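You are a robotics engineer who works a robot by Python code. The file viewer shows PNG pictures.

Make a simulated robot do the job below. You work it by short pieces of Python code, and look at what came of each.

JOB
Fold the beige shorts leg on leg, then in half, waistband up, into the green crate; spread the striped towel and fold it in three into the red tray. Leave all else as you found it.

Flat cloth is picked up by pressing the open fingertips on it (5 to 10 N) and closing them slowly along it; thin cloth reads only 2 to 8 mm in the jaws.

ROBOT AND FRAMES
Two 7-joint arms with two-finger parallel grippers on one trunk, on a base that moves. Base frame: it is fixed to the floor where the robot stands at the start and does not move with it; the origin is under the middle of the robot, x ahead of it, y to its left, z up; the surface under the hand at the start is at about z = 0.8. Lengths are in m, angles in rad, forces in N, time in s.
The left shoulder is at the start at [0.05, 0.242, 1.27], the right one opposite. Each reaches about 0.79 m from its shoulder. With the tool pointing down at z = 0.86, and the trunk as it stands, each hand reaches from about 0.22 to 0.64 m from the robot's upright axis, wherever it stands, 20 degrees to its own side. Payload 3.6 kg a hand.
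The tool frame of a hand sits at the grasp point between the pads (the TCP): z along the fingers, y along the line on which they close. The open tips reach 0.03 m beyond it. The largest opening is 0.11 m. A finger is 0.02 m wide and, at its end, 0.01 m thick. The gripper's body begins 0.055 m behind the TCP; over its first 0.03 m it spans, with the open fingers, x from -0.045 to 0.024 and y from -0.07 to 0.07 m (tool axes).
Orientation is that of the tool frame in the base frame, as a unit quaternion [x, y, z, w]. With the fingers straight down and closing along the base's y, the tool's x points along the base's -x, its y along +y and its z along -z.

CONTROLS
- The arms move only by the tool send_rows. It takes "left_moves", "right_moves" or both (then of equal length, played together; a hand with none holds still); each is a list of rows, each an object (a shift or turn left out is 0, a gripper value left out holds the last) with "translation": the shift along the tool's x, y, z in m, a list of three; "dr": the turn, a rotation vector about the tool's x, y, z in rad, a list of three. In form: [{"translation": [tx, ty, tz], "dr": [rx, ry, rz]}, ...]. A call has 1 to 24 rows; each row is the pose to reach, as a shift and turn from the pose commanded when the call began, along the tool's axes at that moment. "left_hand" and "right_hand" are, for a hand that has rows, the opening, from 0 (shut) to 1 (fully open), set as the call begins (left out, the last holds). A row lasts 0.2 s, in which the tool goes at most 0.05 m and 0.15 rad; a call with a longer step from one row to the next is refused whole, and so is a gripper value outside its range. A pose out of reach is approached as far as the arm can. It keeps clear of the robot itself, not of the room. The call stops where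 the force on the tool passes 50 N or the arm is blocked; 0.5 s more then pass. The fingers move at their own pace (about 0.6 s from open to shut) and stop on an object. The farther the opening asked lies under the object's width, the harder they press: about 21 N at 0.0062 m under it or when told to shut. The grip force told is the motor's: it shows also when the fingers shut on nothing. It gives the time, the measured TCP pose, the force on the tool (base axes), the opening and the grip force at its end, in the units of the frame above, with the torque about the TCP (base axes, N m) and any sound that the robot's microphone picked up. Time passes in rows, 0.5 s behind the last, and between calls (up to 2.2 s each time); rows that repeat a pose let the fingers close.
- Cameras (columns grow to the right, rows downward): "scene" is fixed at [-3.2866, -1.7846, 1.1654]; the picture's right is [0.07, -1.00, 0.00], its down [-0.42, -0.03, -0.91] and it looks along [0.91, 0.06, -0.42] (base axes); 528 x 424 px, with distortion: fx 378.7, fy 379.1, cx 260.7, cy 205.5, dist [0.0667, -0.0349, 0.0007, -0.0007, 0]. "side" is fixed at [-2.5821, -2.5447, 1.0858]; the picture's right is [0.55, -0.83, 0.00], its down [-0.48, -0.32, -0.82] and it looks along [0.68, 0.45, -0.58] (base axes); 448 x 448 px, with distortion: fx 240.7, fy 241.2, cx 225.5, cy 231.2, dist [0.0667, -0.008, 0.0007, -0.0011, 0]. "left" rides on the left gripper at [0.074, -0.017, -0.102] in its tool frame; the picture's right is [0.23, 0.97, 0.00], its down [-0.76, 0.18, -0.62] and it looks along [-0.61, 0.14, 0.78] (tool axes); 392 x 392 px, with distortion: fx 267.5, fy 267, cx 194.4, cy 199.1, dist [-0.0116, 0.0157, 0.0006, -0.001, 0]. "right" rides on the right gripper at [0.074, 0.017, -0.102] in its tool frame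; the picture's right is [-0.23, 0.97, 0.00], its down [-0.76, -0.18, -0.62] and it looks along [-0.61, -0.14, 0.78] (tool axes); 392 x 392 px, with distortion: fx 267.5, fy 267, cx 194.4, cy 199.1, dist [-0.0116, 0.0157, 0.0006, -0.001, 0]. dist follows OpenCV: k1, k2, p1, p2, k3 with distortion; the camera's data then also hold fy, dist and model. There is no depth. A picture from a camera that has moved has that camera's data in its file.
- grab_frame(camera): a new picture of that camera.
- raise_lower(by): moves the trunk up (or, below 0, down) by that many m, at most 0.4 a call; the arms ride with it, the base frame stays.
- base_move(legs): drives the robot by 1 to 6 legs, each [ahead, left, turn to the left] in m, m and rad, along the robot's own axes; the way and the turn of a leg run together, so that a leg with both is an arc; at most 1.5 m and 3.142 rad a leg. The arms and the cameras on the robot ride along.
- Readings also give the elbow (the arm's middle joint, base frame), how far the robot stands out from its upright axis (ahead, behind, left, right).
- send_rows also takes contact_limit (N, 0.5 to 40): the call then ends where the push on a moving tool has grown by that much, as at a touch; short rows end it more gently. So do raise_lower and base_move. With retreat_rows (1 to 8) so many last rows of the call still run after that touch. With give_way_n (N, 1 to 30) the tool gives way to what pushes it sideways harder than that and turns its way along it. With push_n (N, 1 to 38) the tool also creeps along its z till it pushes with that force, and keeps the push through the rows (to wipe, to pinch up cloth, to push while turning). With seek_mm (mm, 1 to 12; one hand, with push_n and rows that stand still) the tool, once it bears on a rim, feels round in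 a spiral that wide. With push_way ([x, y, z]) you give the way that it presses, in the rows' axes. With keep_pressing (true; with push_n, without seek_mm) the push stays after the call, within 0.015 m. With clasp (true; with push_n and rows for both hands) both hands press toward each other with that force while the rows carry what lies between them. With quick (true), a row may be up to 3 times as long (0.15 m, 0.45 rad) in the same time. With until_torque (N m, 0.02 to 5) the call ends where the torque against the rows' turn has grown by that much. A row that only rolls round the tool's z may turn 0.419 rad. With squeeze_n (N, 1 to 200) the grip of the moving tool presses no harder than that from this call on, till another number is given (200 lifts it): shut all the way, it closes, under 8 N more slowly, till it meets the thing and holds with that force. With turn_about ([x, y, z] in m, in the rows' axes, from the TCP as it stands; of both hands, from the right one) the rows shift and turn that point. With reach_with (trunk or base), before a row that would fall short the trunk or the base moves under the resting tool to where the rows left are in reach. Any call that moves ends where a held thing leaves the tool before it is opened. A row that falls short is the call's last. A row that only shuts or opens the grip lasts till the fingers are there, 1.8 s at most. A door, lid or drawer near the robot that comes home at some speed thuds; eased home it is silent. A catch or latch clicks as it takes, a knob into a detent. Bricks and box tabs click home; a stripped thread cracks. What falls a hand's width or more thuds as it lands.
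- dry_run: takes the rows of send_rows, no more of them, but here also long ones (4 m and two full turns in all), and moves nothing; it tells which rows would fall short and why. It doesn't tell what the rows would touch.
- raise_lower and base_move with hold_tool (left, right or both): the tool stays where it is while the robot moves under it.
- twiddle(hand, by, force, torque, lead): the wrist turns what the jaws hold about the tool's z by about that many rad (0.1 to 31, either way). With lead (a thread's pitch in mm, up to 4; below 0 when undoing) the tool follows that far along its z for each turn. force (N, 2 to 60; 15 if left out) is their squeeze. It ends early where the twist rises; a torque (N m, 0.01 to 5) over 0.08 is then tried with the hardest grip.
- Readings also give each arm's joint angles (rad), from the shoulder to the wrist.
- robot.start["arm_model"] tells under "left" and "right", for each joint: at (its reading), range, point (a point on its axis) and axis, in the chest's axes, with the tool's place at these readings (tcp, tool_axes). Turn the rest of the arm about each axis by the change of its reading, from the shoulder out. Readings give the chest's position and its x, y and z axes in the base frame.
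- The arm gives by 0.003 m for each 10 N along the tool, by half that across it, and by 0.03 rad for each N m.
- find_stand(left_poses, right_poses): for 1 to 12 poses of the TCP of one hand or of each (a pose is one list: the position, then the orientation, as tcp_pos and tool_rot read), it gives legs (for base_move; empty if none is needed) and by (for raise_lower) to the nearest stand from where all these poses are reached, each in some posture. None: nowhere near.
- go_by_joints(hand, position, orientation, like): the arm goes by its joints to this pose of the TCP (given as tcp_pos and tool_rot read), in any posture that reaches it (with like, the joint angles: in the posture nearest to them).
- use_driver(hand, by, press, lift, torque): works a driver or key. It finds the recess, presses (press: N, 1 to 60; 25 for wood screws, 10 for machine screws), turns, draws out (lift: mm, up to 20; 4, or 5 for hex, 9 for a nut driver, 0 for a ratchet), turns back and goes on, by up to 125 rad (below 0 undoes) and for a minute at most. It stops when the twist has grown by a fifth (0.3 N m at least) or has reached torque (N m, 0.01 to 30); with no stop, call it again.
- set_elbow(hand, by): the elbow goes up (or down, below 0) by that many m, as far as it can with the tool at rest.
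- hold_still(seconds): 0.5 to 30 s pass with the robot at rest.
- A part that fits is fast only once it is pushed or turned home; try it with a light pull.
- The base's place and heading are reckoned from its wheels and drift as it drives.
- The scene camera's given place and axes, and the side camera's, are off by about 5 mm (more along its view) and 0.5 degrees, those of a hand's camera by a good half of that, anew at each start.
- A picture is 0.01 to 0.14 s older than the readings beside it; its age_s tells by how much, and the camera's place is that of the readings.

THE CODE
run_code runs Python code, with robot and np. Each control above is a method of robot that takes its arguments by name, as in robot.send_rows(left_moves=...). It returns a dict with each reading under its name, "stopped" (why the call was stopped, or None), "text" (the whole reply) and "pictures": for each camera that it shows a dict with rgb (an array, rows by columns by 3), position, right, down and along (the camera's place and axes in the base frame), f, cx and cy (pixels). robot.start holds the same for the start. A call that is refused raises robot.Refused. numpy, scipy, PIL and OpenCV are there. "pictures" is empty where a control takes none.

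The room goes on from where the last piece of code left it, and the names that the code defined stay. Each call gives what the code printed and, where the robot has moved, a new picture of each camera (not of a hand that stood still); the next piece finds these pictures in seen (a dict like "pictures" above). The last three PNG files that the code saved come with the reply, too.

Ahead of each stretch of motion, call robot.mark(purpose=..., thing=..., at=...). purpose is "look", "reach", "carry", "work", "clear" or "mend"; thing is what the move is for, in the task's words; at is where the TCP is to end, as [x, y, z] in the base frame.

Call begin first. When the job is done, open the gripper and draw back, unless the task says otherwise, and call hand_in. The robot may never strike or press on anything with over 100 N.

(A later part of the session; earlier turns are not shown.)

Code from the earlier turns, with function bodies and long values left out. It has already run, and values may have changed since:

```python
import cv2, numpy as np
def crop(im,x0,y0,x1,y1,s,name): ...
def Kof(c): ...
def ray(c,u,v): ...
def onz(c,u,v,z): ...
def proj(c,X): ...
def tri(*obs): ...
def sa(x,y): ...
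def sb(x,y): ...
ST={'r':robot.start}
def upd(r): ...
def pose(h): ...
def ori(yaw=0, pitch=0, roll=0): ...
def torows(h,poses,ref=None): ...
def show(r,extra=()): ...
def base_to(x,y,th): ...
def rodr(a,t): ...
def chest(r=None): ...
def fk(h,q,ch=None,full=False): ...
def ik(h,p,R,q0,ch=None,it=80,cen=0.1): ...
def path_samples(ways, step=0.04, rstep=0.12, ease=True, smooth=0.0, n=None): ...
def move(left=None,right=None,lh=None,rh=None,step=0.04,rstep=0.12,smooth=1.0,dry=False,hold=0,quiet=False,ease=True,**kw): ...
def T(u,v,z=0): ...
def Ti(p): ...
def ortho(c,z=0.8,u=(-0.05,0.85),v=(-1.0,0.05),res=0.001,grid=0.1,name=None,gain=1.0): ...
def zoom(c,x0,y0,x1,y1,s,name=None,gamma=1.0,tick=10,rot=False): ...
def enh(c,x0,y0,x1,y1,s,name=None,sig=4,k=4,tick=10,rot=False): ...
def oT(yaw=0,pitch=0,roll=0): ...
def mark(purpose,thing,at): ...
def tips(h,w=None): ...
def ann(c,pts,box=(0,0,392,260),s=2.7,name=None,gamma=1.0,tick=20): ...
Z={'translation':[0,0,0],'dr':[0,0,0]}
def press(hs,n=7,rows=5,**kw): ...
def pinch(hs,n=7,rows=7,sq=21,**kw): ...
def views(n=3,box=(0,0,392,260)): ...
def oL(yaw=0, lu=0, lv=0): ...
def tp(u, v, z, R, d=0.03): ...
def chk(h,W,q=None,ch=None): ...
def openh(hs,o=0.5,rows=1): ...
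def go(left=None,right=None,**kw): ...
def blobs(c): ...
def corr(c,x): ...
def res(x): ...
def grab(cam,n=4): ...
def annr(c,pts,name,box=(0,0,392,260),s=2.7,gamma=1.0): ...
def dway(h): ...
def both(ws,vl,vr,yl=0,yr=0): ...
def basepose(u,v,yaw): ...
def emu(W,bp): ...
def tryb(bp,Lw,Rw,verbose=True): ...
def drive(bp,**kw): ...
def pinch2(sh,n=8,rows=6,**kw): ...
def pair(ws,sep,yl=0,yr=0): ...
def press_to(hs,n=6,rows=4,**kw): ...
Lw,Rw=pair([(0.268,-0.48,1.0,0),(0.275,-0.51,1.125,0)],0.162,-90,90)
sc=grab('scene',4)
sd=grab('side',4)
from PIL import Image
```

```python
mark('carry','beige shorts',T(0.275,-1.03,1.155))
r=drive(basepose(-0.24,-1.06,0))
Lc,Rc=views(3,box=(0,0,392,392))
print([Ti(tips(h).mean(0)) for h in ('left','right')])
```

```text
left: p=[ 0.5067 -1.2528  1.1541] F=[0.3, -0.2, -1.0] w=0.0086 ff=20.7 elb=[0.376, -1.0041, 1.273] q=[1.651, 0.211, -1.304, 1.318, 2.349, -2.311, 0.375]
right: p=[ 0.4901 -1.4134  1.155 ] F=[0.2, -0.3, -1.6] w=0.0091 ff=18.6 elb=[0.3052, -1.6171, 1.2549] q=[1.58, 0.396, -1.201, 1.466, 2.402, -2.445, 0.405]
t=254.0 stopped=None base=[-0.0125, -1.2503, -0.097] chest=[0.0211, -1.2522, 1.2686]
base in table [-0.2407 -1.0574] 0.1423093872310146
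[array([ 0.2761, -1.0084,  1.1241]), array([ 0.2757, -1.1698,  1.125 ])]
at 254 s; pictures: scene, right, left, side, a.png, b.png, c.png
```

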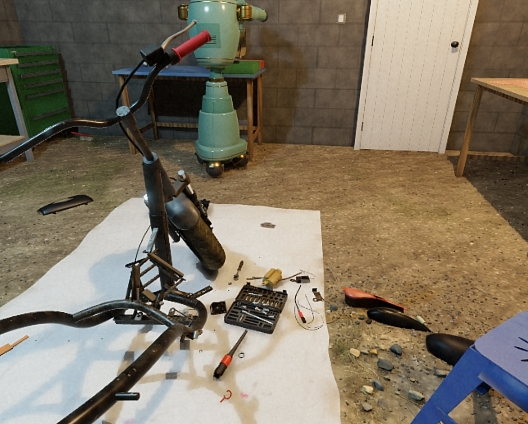

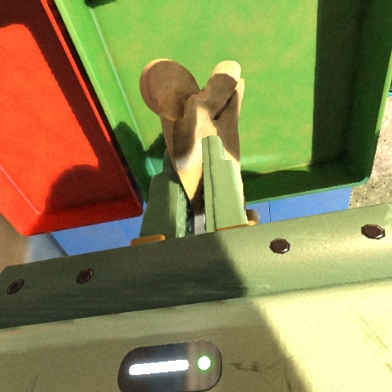

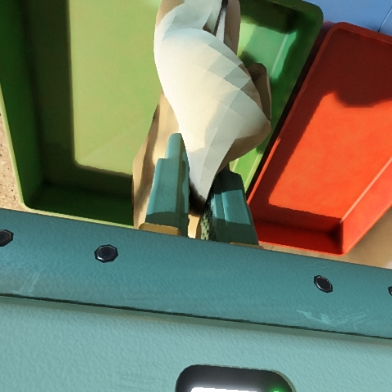

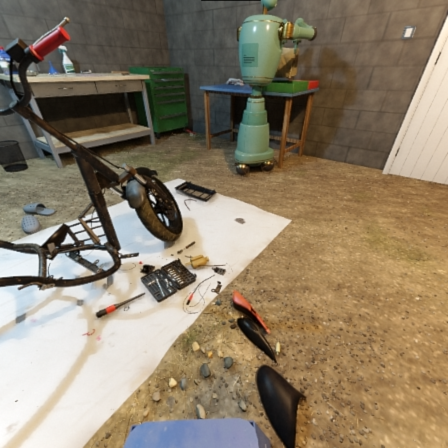

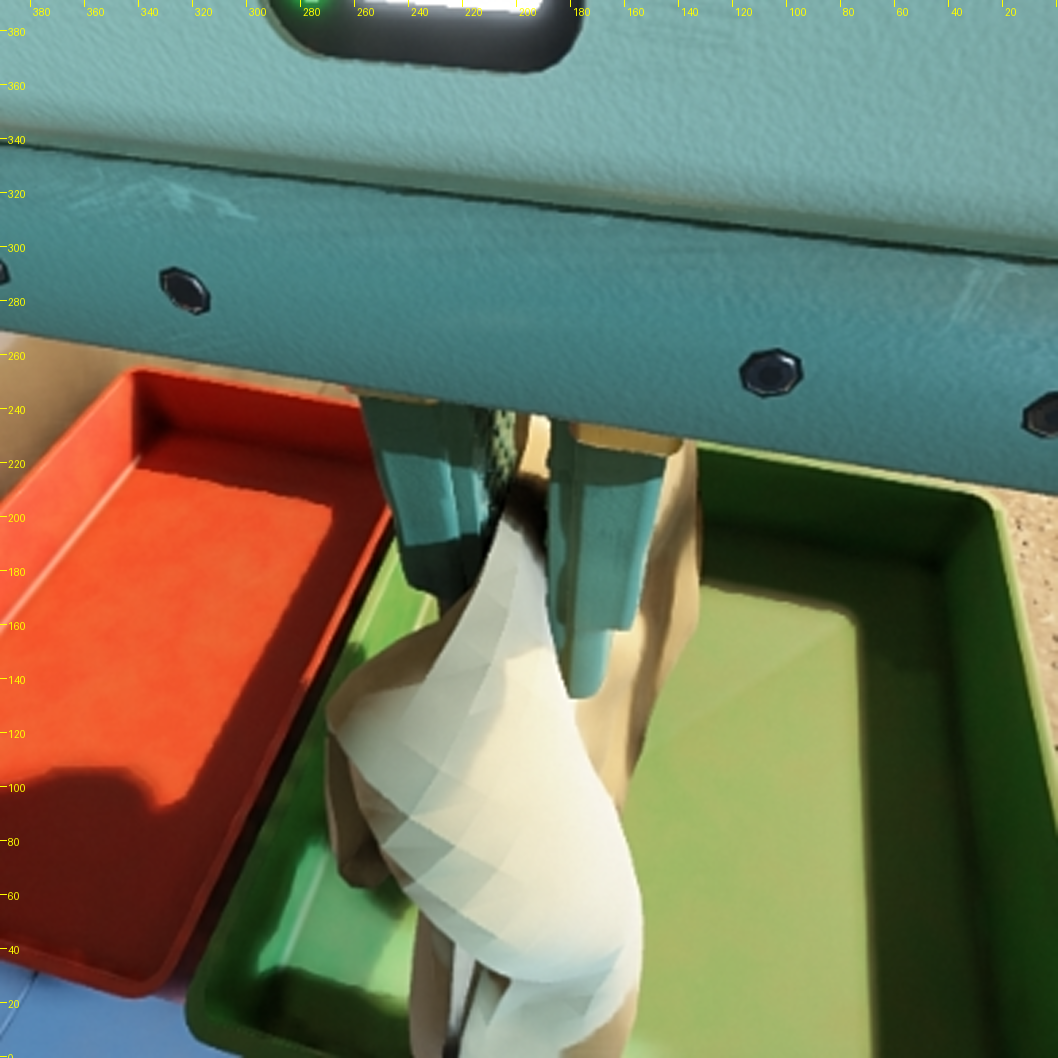

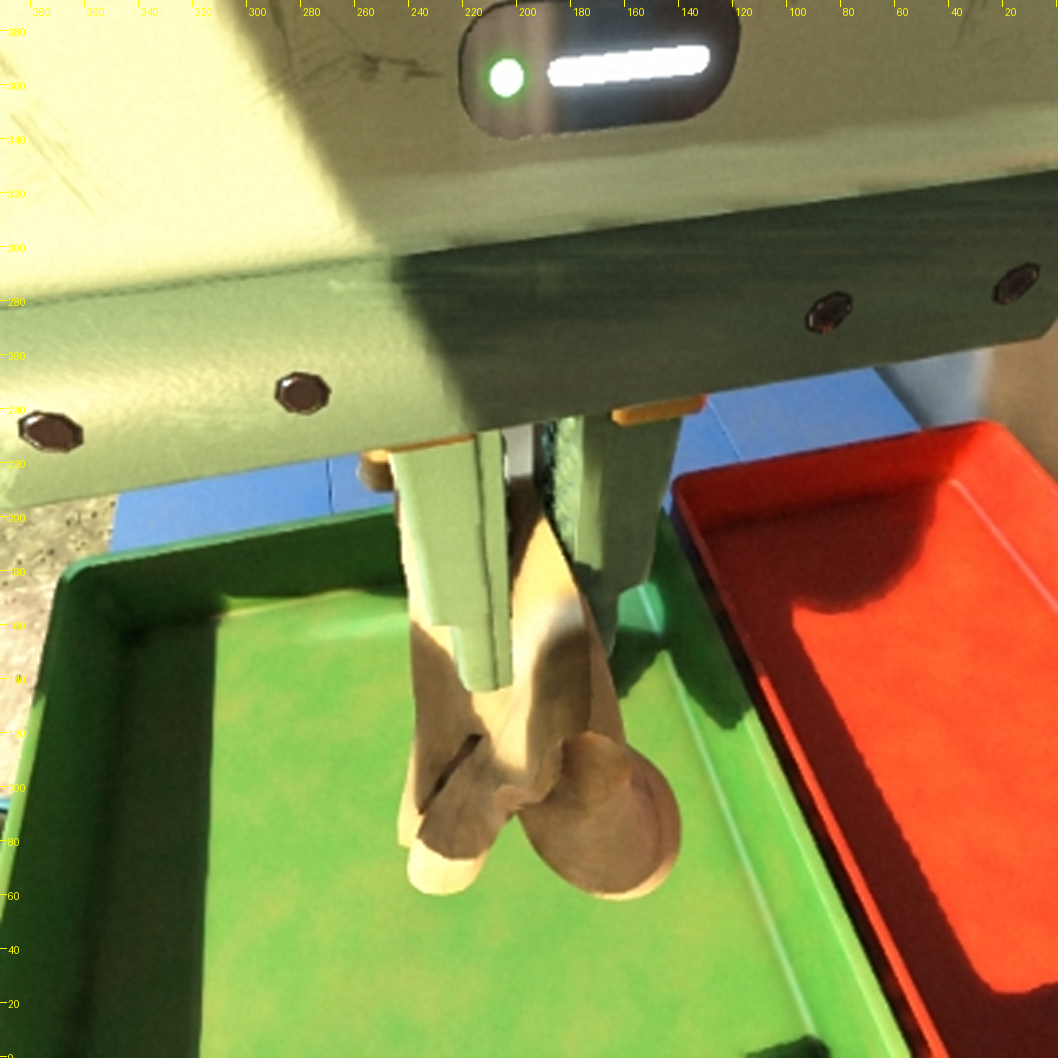

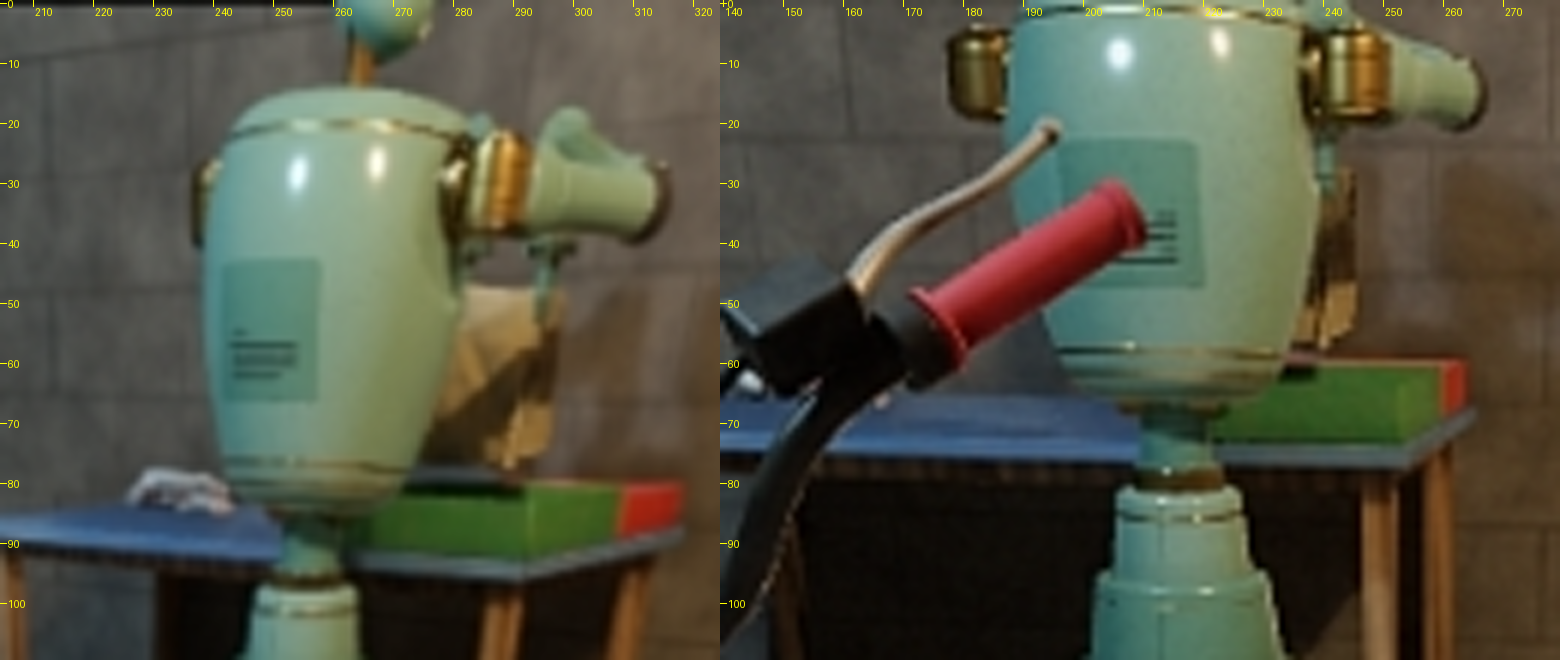

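```python
X,e=tri((Lc,342,22),(Rc,140,213));print('tray near-left',Ti(X),e)
X,e=tri((Lc,320,16),(Rc,146,202));print('crate far-left',Ti(X),e)
for z in (0.87,0.885):
    print(z)
    for n,c,x,y in [('tray FR',Lc,343,254),('tray NL',Lc,342,22),('crate FL',Lc,321,16),('crate NR',Lc,22,208),('crate NL',Rc,368,181),('tray NL',Rc,141,214),('tray FL',Rc,23,235)]:
        print(n,Ti(onz(c,x,y,z)))
print('floor')
for n,c,x,y in [('tray FR',Lc,335,226),('tray FL',Rc,38,213),('tray NL',Rc,121,198),('crate NL',Rc,345,155),('crate NR',Lc,42,182)]:
    print(n,Ti(onz(c,x,y,0.804)))
a=ortho(Lc,z=0.88,u=(-0.05,0.8),v=(-1.45,-0.8));b=ortho(Rc,z=0.88,u=(-0.05,0.8),v=(-1.45,-0.8))
w=Image.new('RGB',(a.width*2,a.height));w.paste(a,(0,0));w.paste(b,(a.width,0));w.save('a.png')
a=ortho(Lc,z=0.804,u=(-0.05,0.8),v=(-1.45,-0.8));b=ortho(Rc,z=0.804,u=(-0.05,0.8),v=(-1.45,-0.8))
w=Image.new('RGB',(a.width*2,a.height));w.paste(a,(0,0));w.paste(b,(a.width,0));w.save('b.png')
CRATE_L,CRATE_R=Lc,Rc
```

```text
tray near-left [ 0.4456 -0.9257  0.8633] [0.0007, 0.0007]
crate far-left [ 0.4342 -0.9256  0.8292] [0.0036, 0.0036]
0.87
tray FR [ 0.692  -1.3067  0.87  ]
tray NL [ 0.4432 -0.9259  0.87  ]
crate FL [ 0.4153 -0.9265  0.87  ]
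crate NR [ 0.024  -1.3334  0.87  ]
crate NL [ 0.0235 -0.9137  0.87  ]
tray NL [ 0.4408 -0.9284  0.87  ]
tray FL [ 0.701  -0.9275  0.87  ]
0.885
tray FR [ 0.6753 -1.2924  0.885 ]
tray NL [ 0.4361 -0.9264  0.885 ]
crate FL [ 0.4093 -0.927   0.885 ]
crate NR [ 0.0332 -1.318   0.885 ]
crate NL [ 0.0326 -0.9263  0.885 ]
tray NL [ 0.4339 -0.9405  0.885 ]
tray FL [ 0.6841 -0.9395  0.885 ]
floor
tray FR [ 0.6891 -1.2847  0.804 ]
tray FL [ 0.6987 -0.93    0.804 ]
tray NL [ 0.4976 -0.9288  0.804 ]
crate NL [ 0.0365 -0.9323  0.804 ]
crate NR [ 0.0335 -1.3165  0.804 ]
at 254 s; pictures: a.png, b.png
```

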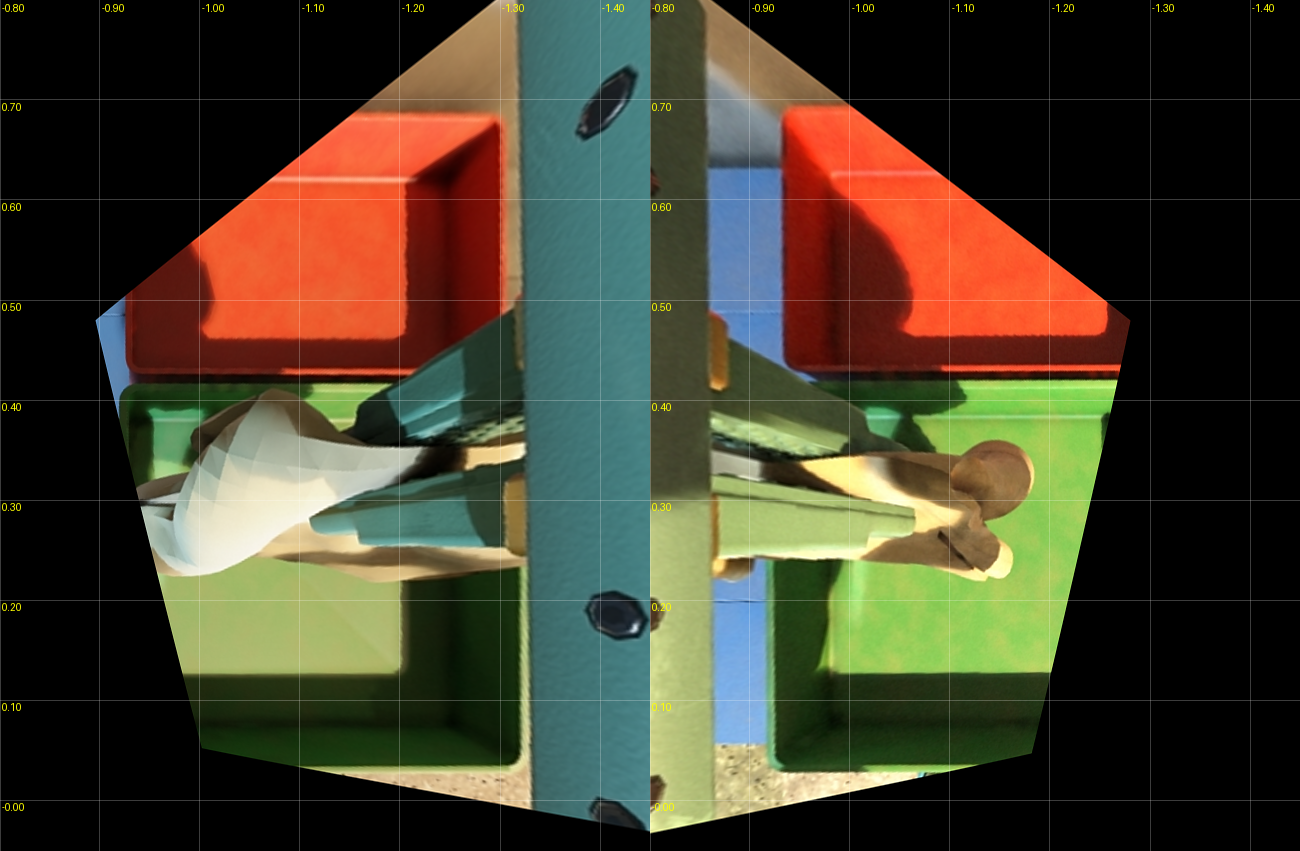

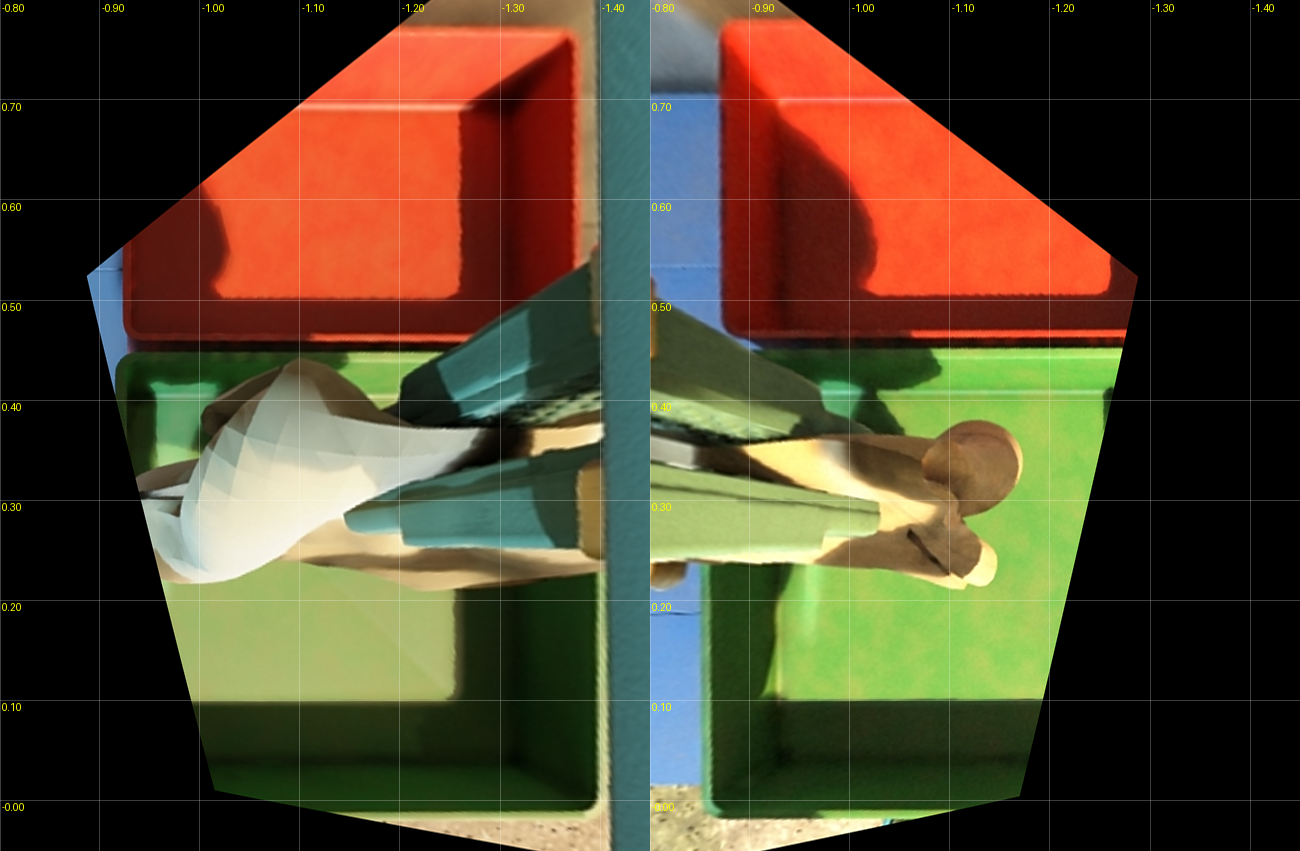

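```python
vc=-1.143
ws=[(0.335,vc,1.075,4),(0.352,vc,1.01,8),(0.30,vc,0.945,16),(0.235,vc,0.88,24),(0.175,vc,0.833,28)]
Lw,Rw=pair(ws,0.160,-90,90)
mark('carry','beige shorts',(Lw[-1][0]+Rw[-1][0])/2)
r=go(left=Lw,right=Rw,step=0.022)
Lc,Rc=views(3,box=(0,0,392,300))
```

```text
dry 21 every row is in reach
left: p=[ 0.386  -1.2956  0.8599] F=[0.0, 0.1, 0.7] w=0.0083 ff=20.4 elb=[0.3048, -1.0011, 1.069] q=[0.972, 0.202, -1.639, 1.735, 0.962, -1.827, 0.618]
right: p=[ 0.3703 -1.4538  0.8601] F=[0.4, -0.2, 0.1] w=0.0086 ff=16.9 elb=[0.1181, -1.6829, 1.0389] q=[0.51, 0.693, -1.093, 2.061, 0.757, -1.695, 0.108]
t=259.1 stopped=None base=[-0.0125, -1.2501, -0.097] chest=[0.021, -1.2511, 1.2684]
  > left joints allow a turn about the tool's z of: [4.189, -3.142]
  > right joints allow a turn about the tool's z of: [2.967, -4.014]
at 259 s; pictures: scene, right, left, side, a.png, b.png, c.png
```

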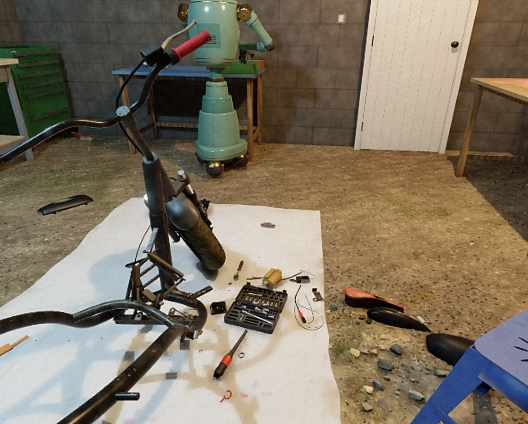

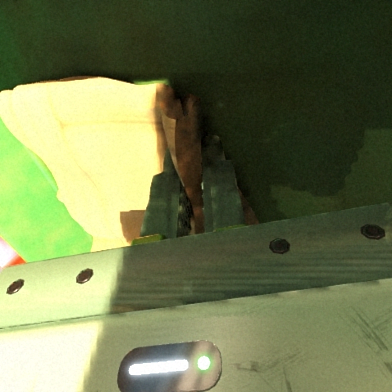

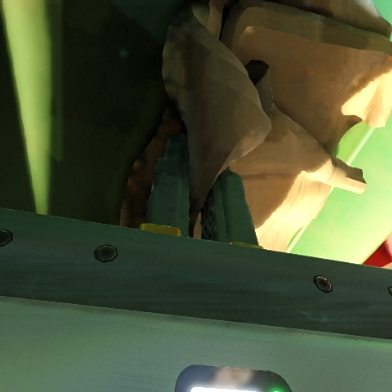

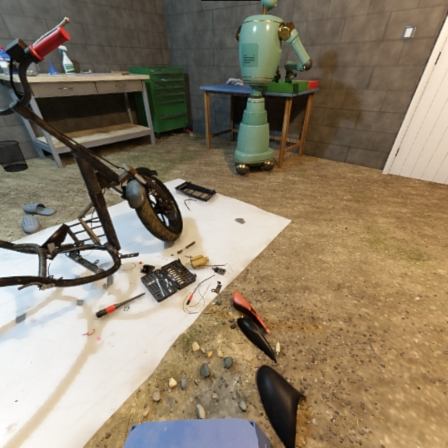

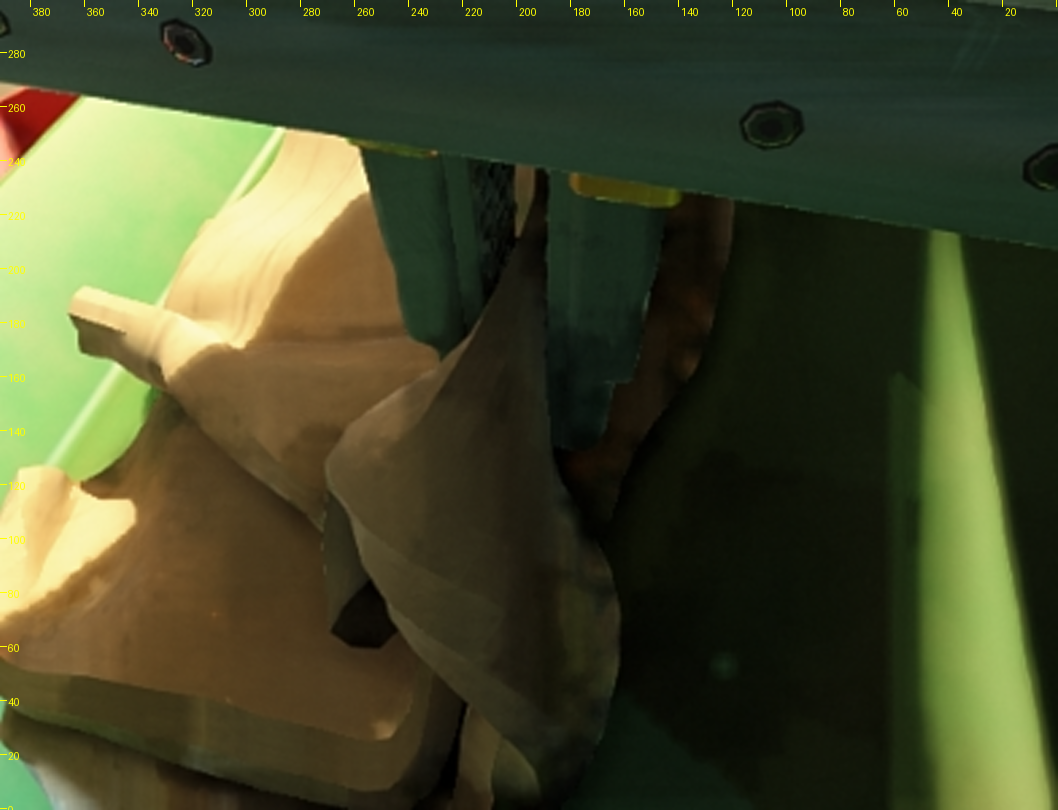

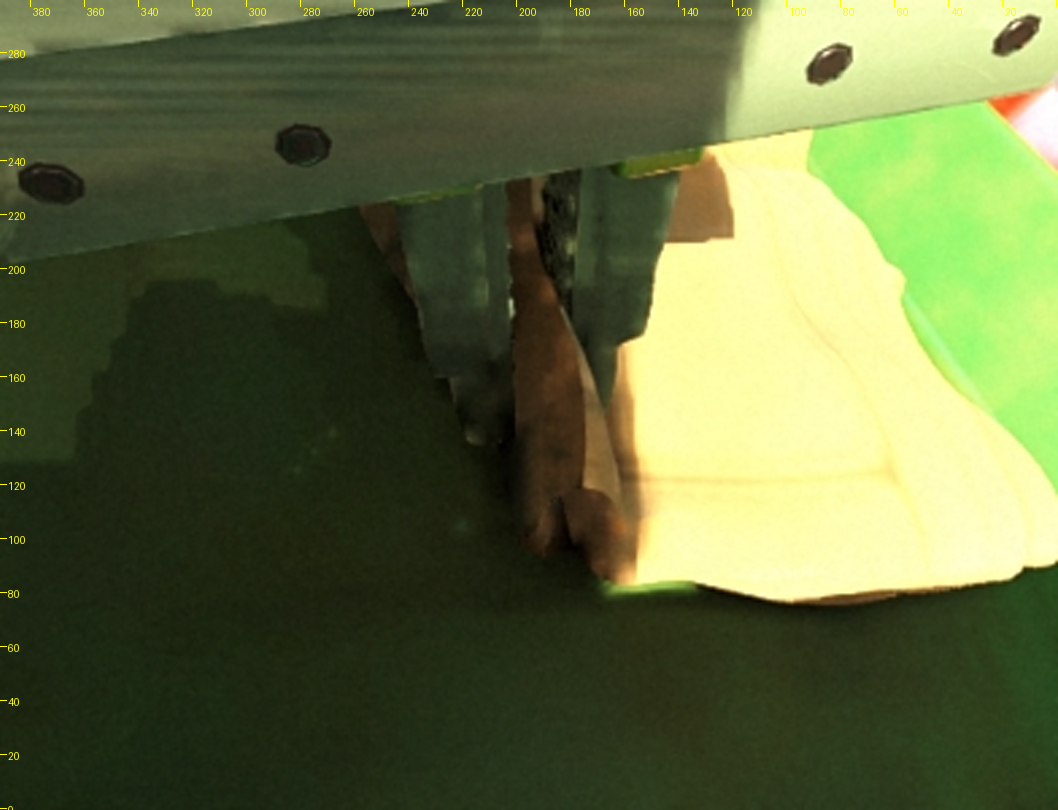

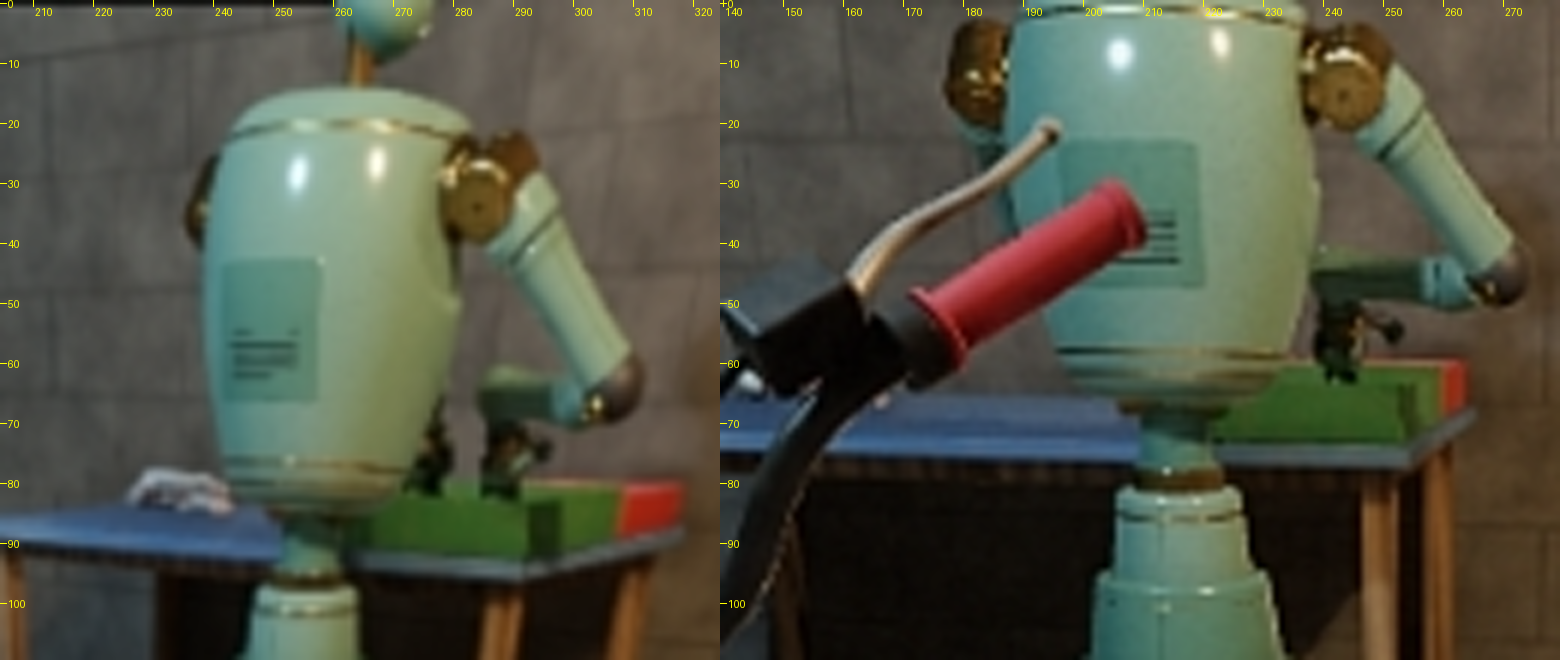

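```python
Lw,Rw=pair([(0.168,vc,0.840,28),(0.142,vc,0.868,26),(0.135,vc,0.93,18)],0.160,-90,90)
Lw+=[(T(0.125,-1.01,1.08),oL(-50,4)),(T(0.12,-0.99,1.17),oL(-13,-6))]
Rw+=[(T(0.125,-1.25,1.08),oL(50,4)),(T(0.12,-1.26,1.17),oL(13,-6))]
mark('clear','beige shorts',(Lw[-1][0]+Rw[-1][0])/2)
move(left=Lw,right=Rw,dry=True)
r=upd(robot.send_rows(left_moves=[Z]*2,right_moves=[Z]*2,left_hand=0.26,right_hand=0.26,squeeze_n=200));show(r)
r=go(left=Lw,right=Rw,step=0.03)
Lc,Rc=views(4)
a=ortho(Lc,z=0.815,u=(0,0.46),v=(-1.35,-0.89),res=0.0006,grid=0.05);b=ortho(Rc,z=0.815,u=(0,0.46),v=(-1.35,-0.89),res=0.0006,grid=0.05)
w=Image.new('RGB',(a.width*2,a.height));w.paste(a,(0,0));w.paste(b,(a.width,0));w.save('c.png')
```

```text
dry 16 every row is in reach
left: p=[ 0.3862 -1.2958  0.8596] F=[0.1, 0.0, 0.5] w=0.0283 ff=0.2 elb=[0.3048, -1.0011, 1.069] q=[0.972, 0.202, -1.639, 1.733, 0.962, -1.826, 0.616]
right: p=[ 0.3704 -1.454   0.8596] F=[-0.3, -0.3, -0.3] w=0.0286 ff=0.2 elb=[0.1181, -1.6829, 1.0389] q=[0.511, 0.693, -1.093, 2.059, 0.757, -1.693, 0.106]
t=259.9 stopped=None base=[-0.0125, -1.2501, -0.097] chest=[0.0208, -1.2511, 1.2684]
  > left joints allow a turn about the tool's z of: [4.189, -3.142]
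  > right joints allow a turn about the tool's z of: [2.967, -4.014]
dry 17 every row is in reach
left: p=[ 0.3531 -1.217   1.1696] F=[0.2, 0.0, 0.4] w=0.0283 ff=0.0 elb=[0.3601, -0.931, 1.3229] q=[1.836, 0.449, -1.468, 1.963, 2.59, -2.061, 2.009]
right: p=[ 0.3262 -1.4885  1.17  ] F=[0.2, -0.5, -0.5] w=0.0286 ff=0.0 elb=[0.2129, -1.7378, 1.287] q=[1.712, 0.888, -1.311, 2.14, 2.721, -2.318, 1.93]
t=263.9 stopped=None base=[-0.0125, -1.2501, -0.097] chest=[0.0211, -1.2512, 1.2686]
  > left joints allow a turn about the tool's z of: [5.411, -1.745]
  > right joints allow a turn about the tool's z of: [1.92, -5.061]
at 264 s; pictures: scene, right, left, side, a.png, b.png, c.png
```

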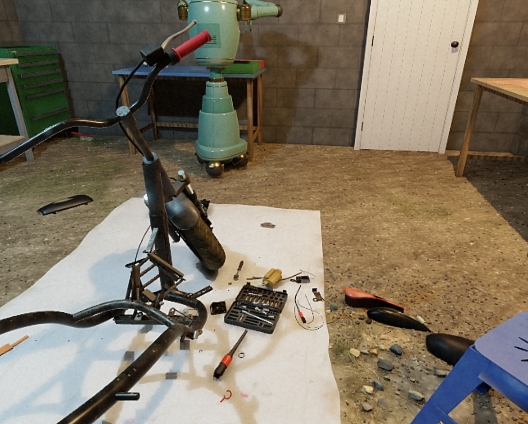

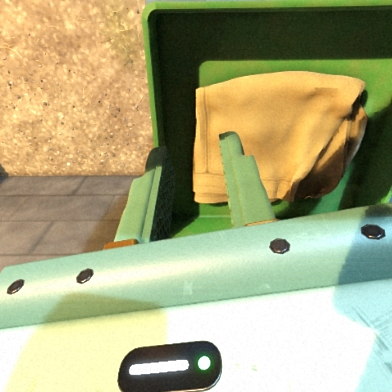

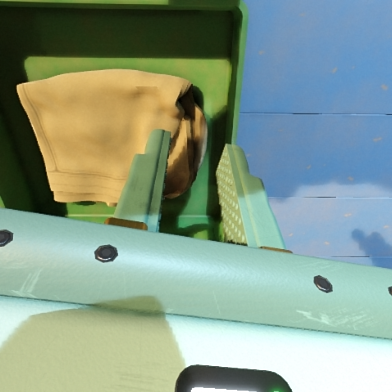

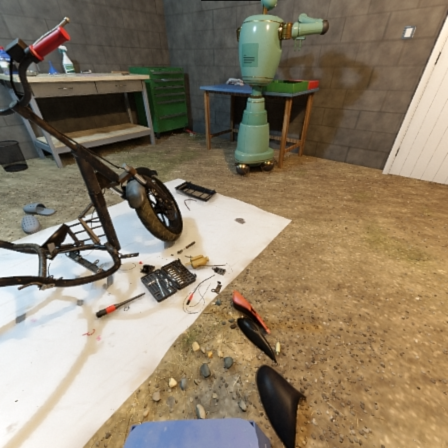

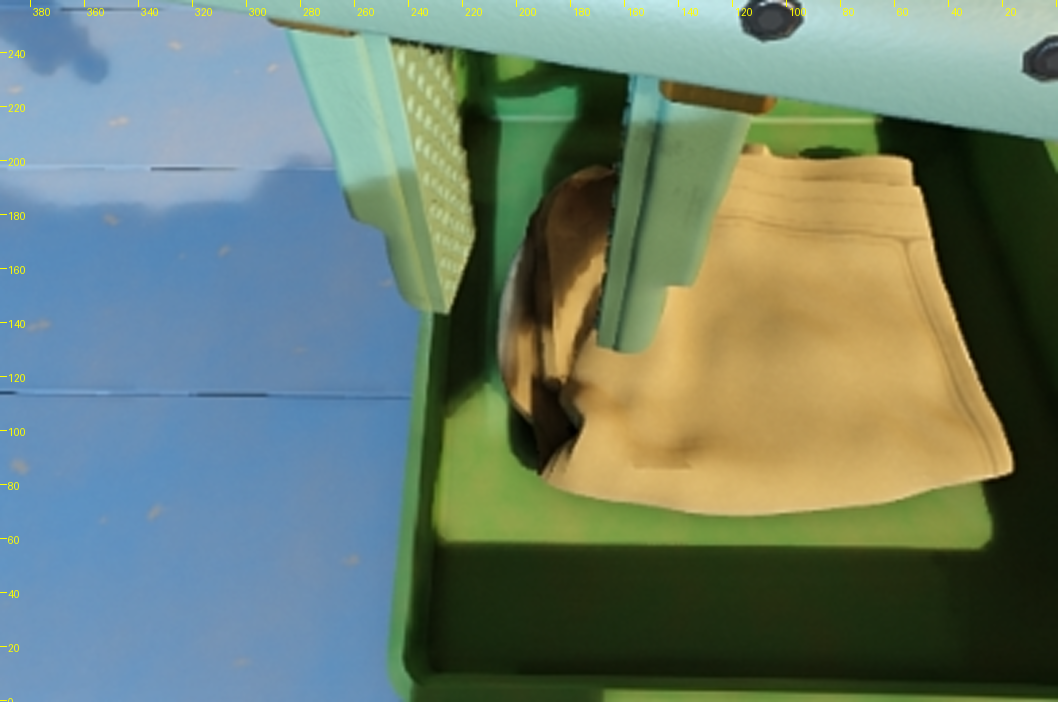

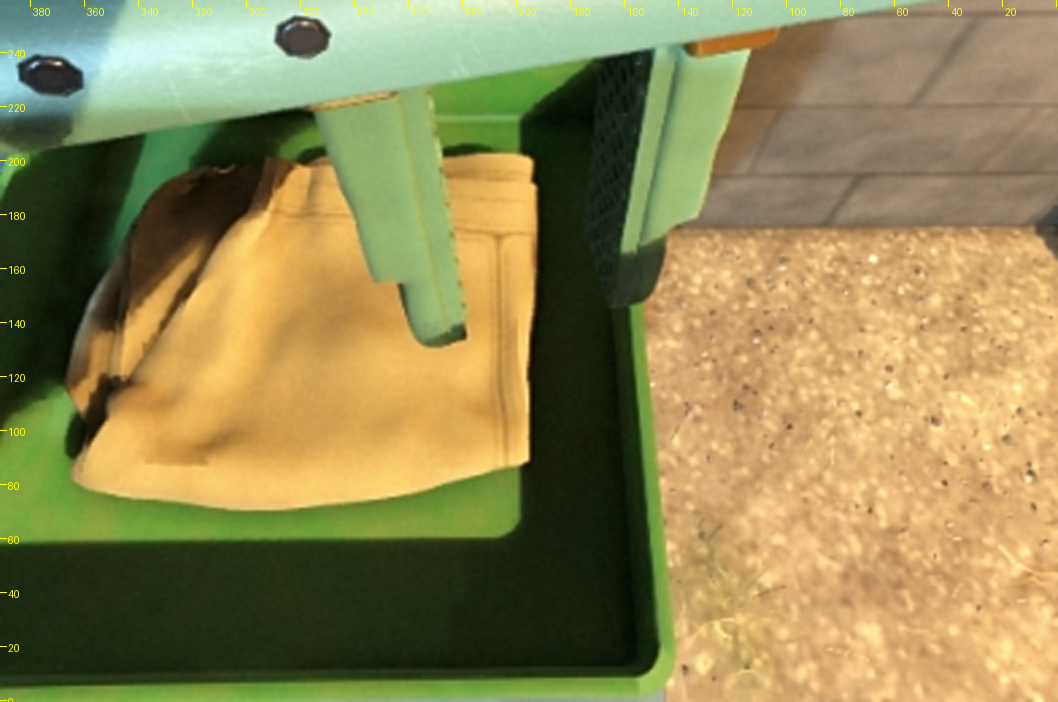

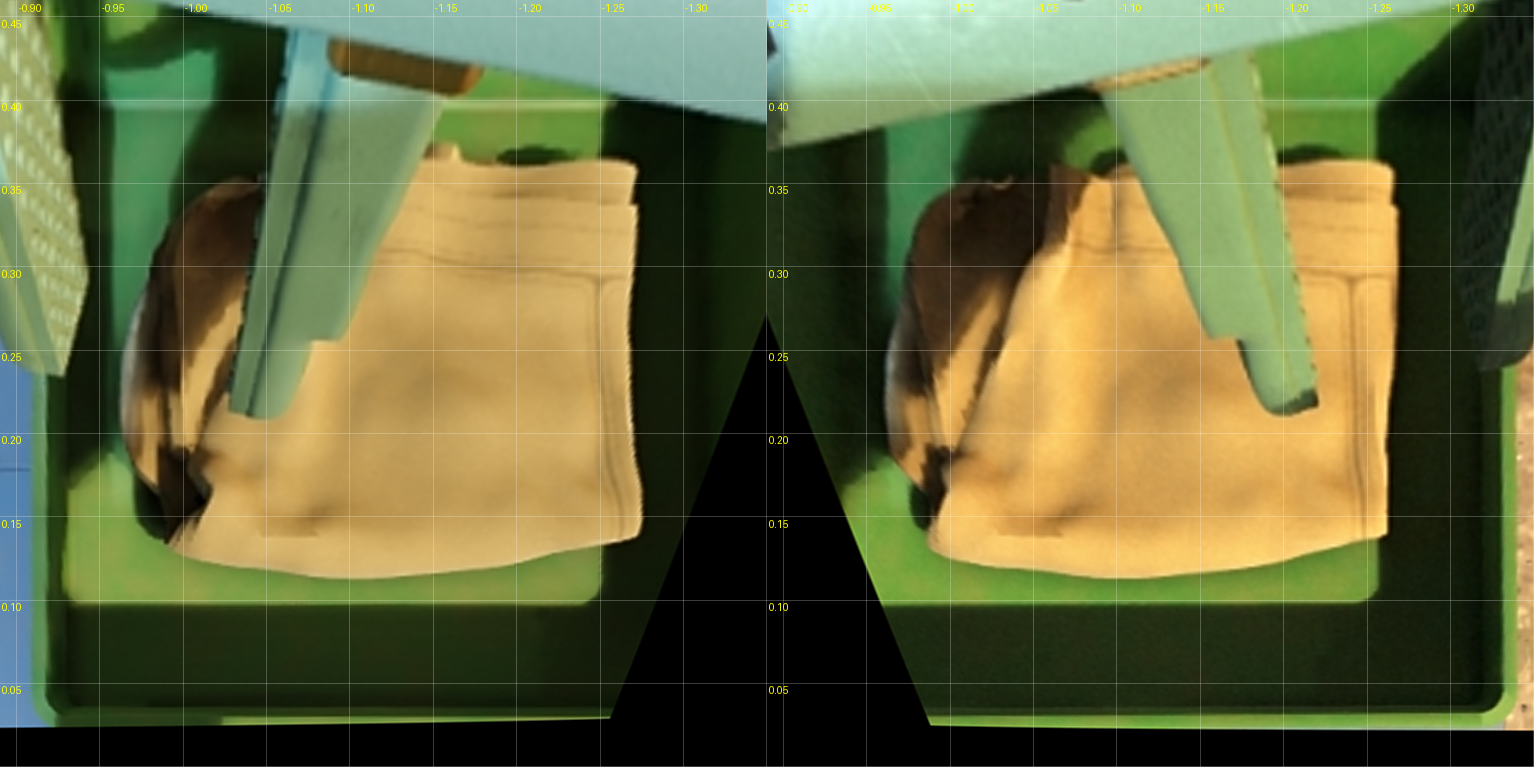

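```python
Lc=grab('left',8);Rc=grab('right',8)
zoom(Lc,100,60,230,215,7,'a.png',gamma=0.6,rot=True)
zoom(Rc,250,60,380,215,7,'b.png',gamma=0.6,rot=True)
SH_L,SH_R=Lc,Rc
```

```text
at 264 s; pictures: a.png, b.png
```

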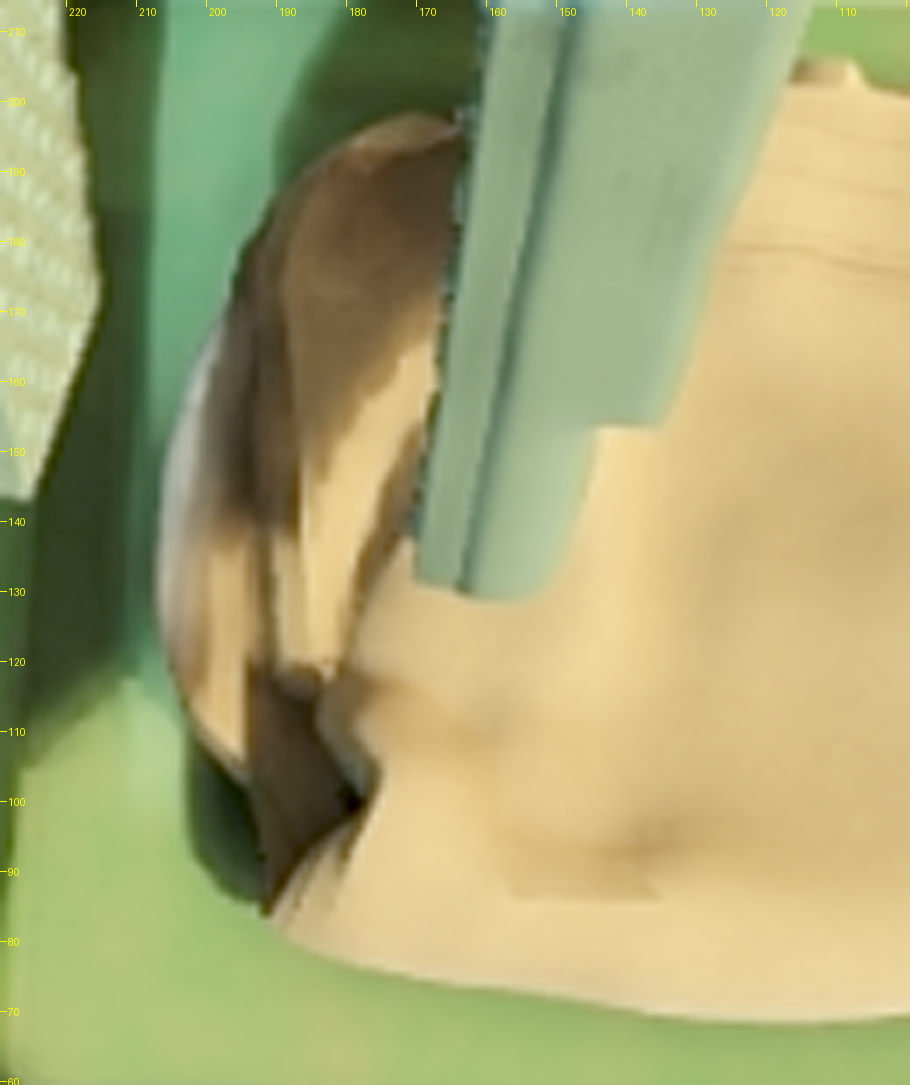

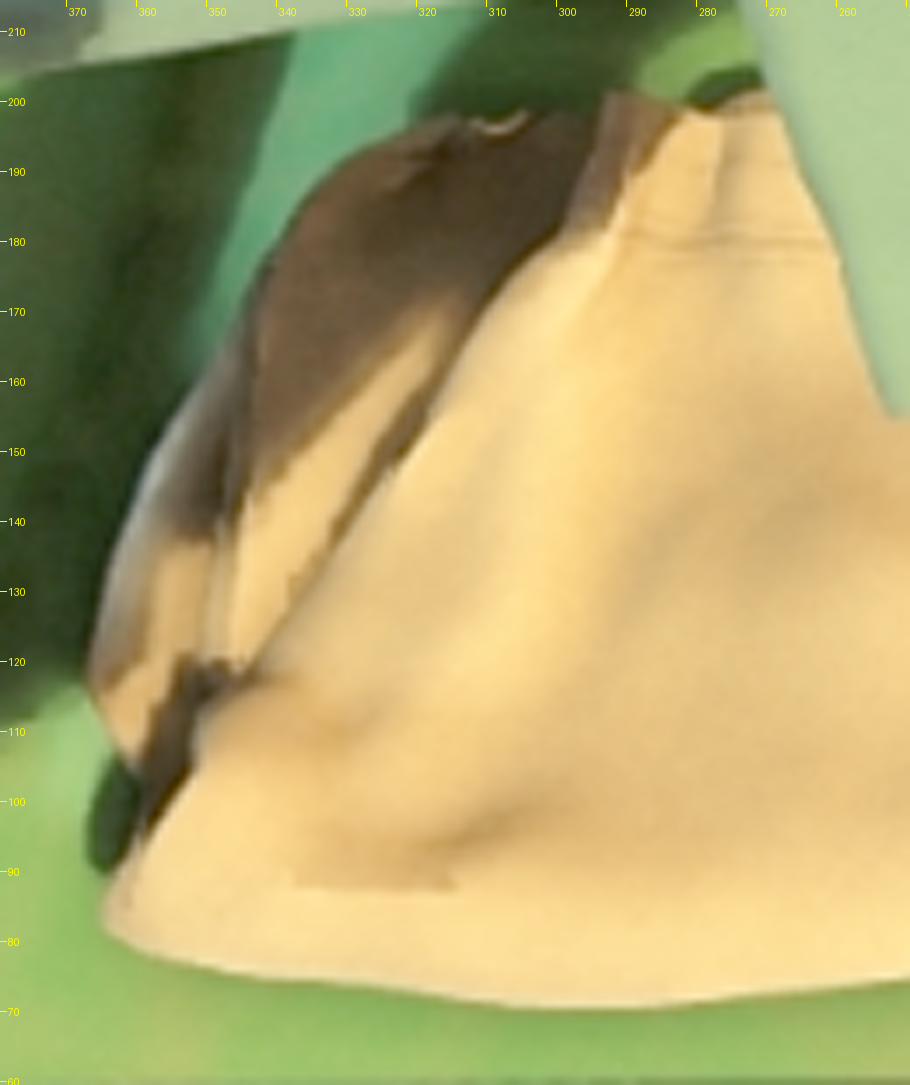

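```python
for a,b in [((184,118),(344,118)),((192,84),(365,83)),((192,120),(353,121)),((157,86),(337,87)),((136,86),(314,87)),((199,139),(356,137)),((170,168),(318,169)),((53,201),(194,202)),((16,86),(196,88)),((54,171),(207,173))]:
    X,e=tri((Lc,*a),(Rc,*b));print(a,b,Ti(X),e)
# dense stereo by plane sweep
def sweep(c1,c2,u,v,zs,res=0.001,win=9):
    best=None;out=[]
    for z in zs:
        a=np.array(ortho(c1,z=z,u=u,v=v,res=res,grid=0)).astype(np.float32).mean(2);b=np.array(ortho(c2,z=z,u=u,v=v,res=res,grid=0)).astype(np.float32).mean(2)
        f=lambda x:cv2.GaussianBlur(x,(0,0),win/2)
        ma,mb=f(a),f(b);n=(f(a*b)-ma*mb)/np.sqrt((f(a*a)-ma*ma+2)*(f(b*b)-mb*mb+2));out.append(n)
    out=np.array(out);return np.array(zs)[out.argmax(0)],out.max(0)
zs=np.arange(0.795,0.89,0.003)
H,S=sweep(Lc,Rc,(0.08,0.40),(-1.32,-0.92),zs)
col=cv2.applyColorMap(((H-0.795)/0.095*255).astype(np.uint8),cv2.COLORMAP_JET)[...,::-1].copy();col[S<0.7]=0
Image.fromarray(col).resize((1200,960),0).save('a.png')
```

```text
(184, 118) (344, 118) [ 0.1898 -1.0024  0.8124] [0.0005, 0.0005]
(192, 84) (365, 83) [ 0.1328 -0.9888  0.8185] [0.0012, 0.0012]
(192, 120) (353, 121) [ 0.1925 -0.9885  0.8181] [0.0004, 0.0004]
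(157, 86) (337, 87) [ 0.1339 -1.0424  0.8394] [0.0002, 0.0002]
(136, 86) (314, 87) [ 0.1349 -1.0758  0.834 ] [0.0004, 0.0004]
(199, 139) (356, 137) [ 0.2225 -0.976   0.8218] [0.002, 0.002]
(170, 168) (318, 169) [ 0.282  -1.0295  0.8233] [0.0006, 0.0006]
(53, 201) (194, 202) [ 0.3528 -1.2653  0.8298] [0.0001, 0.0001]
(16, 86) (196, 88) [ 0.1362 -1.2608  0.835 ] [0.0009, 0.0009]
(54, 171) (207, 173) [ 0.2825 -1.2408  0.8379] [0.0005, 0.0005]
at 264 s; pictures: a.png
```

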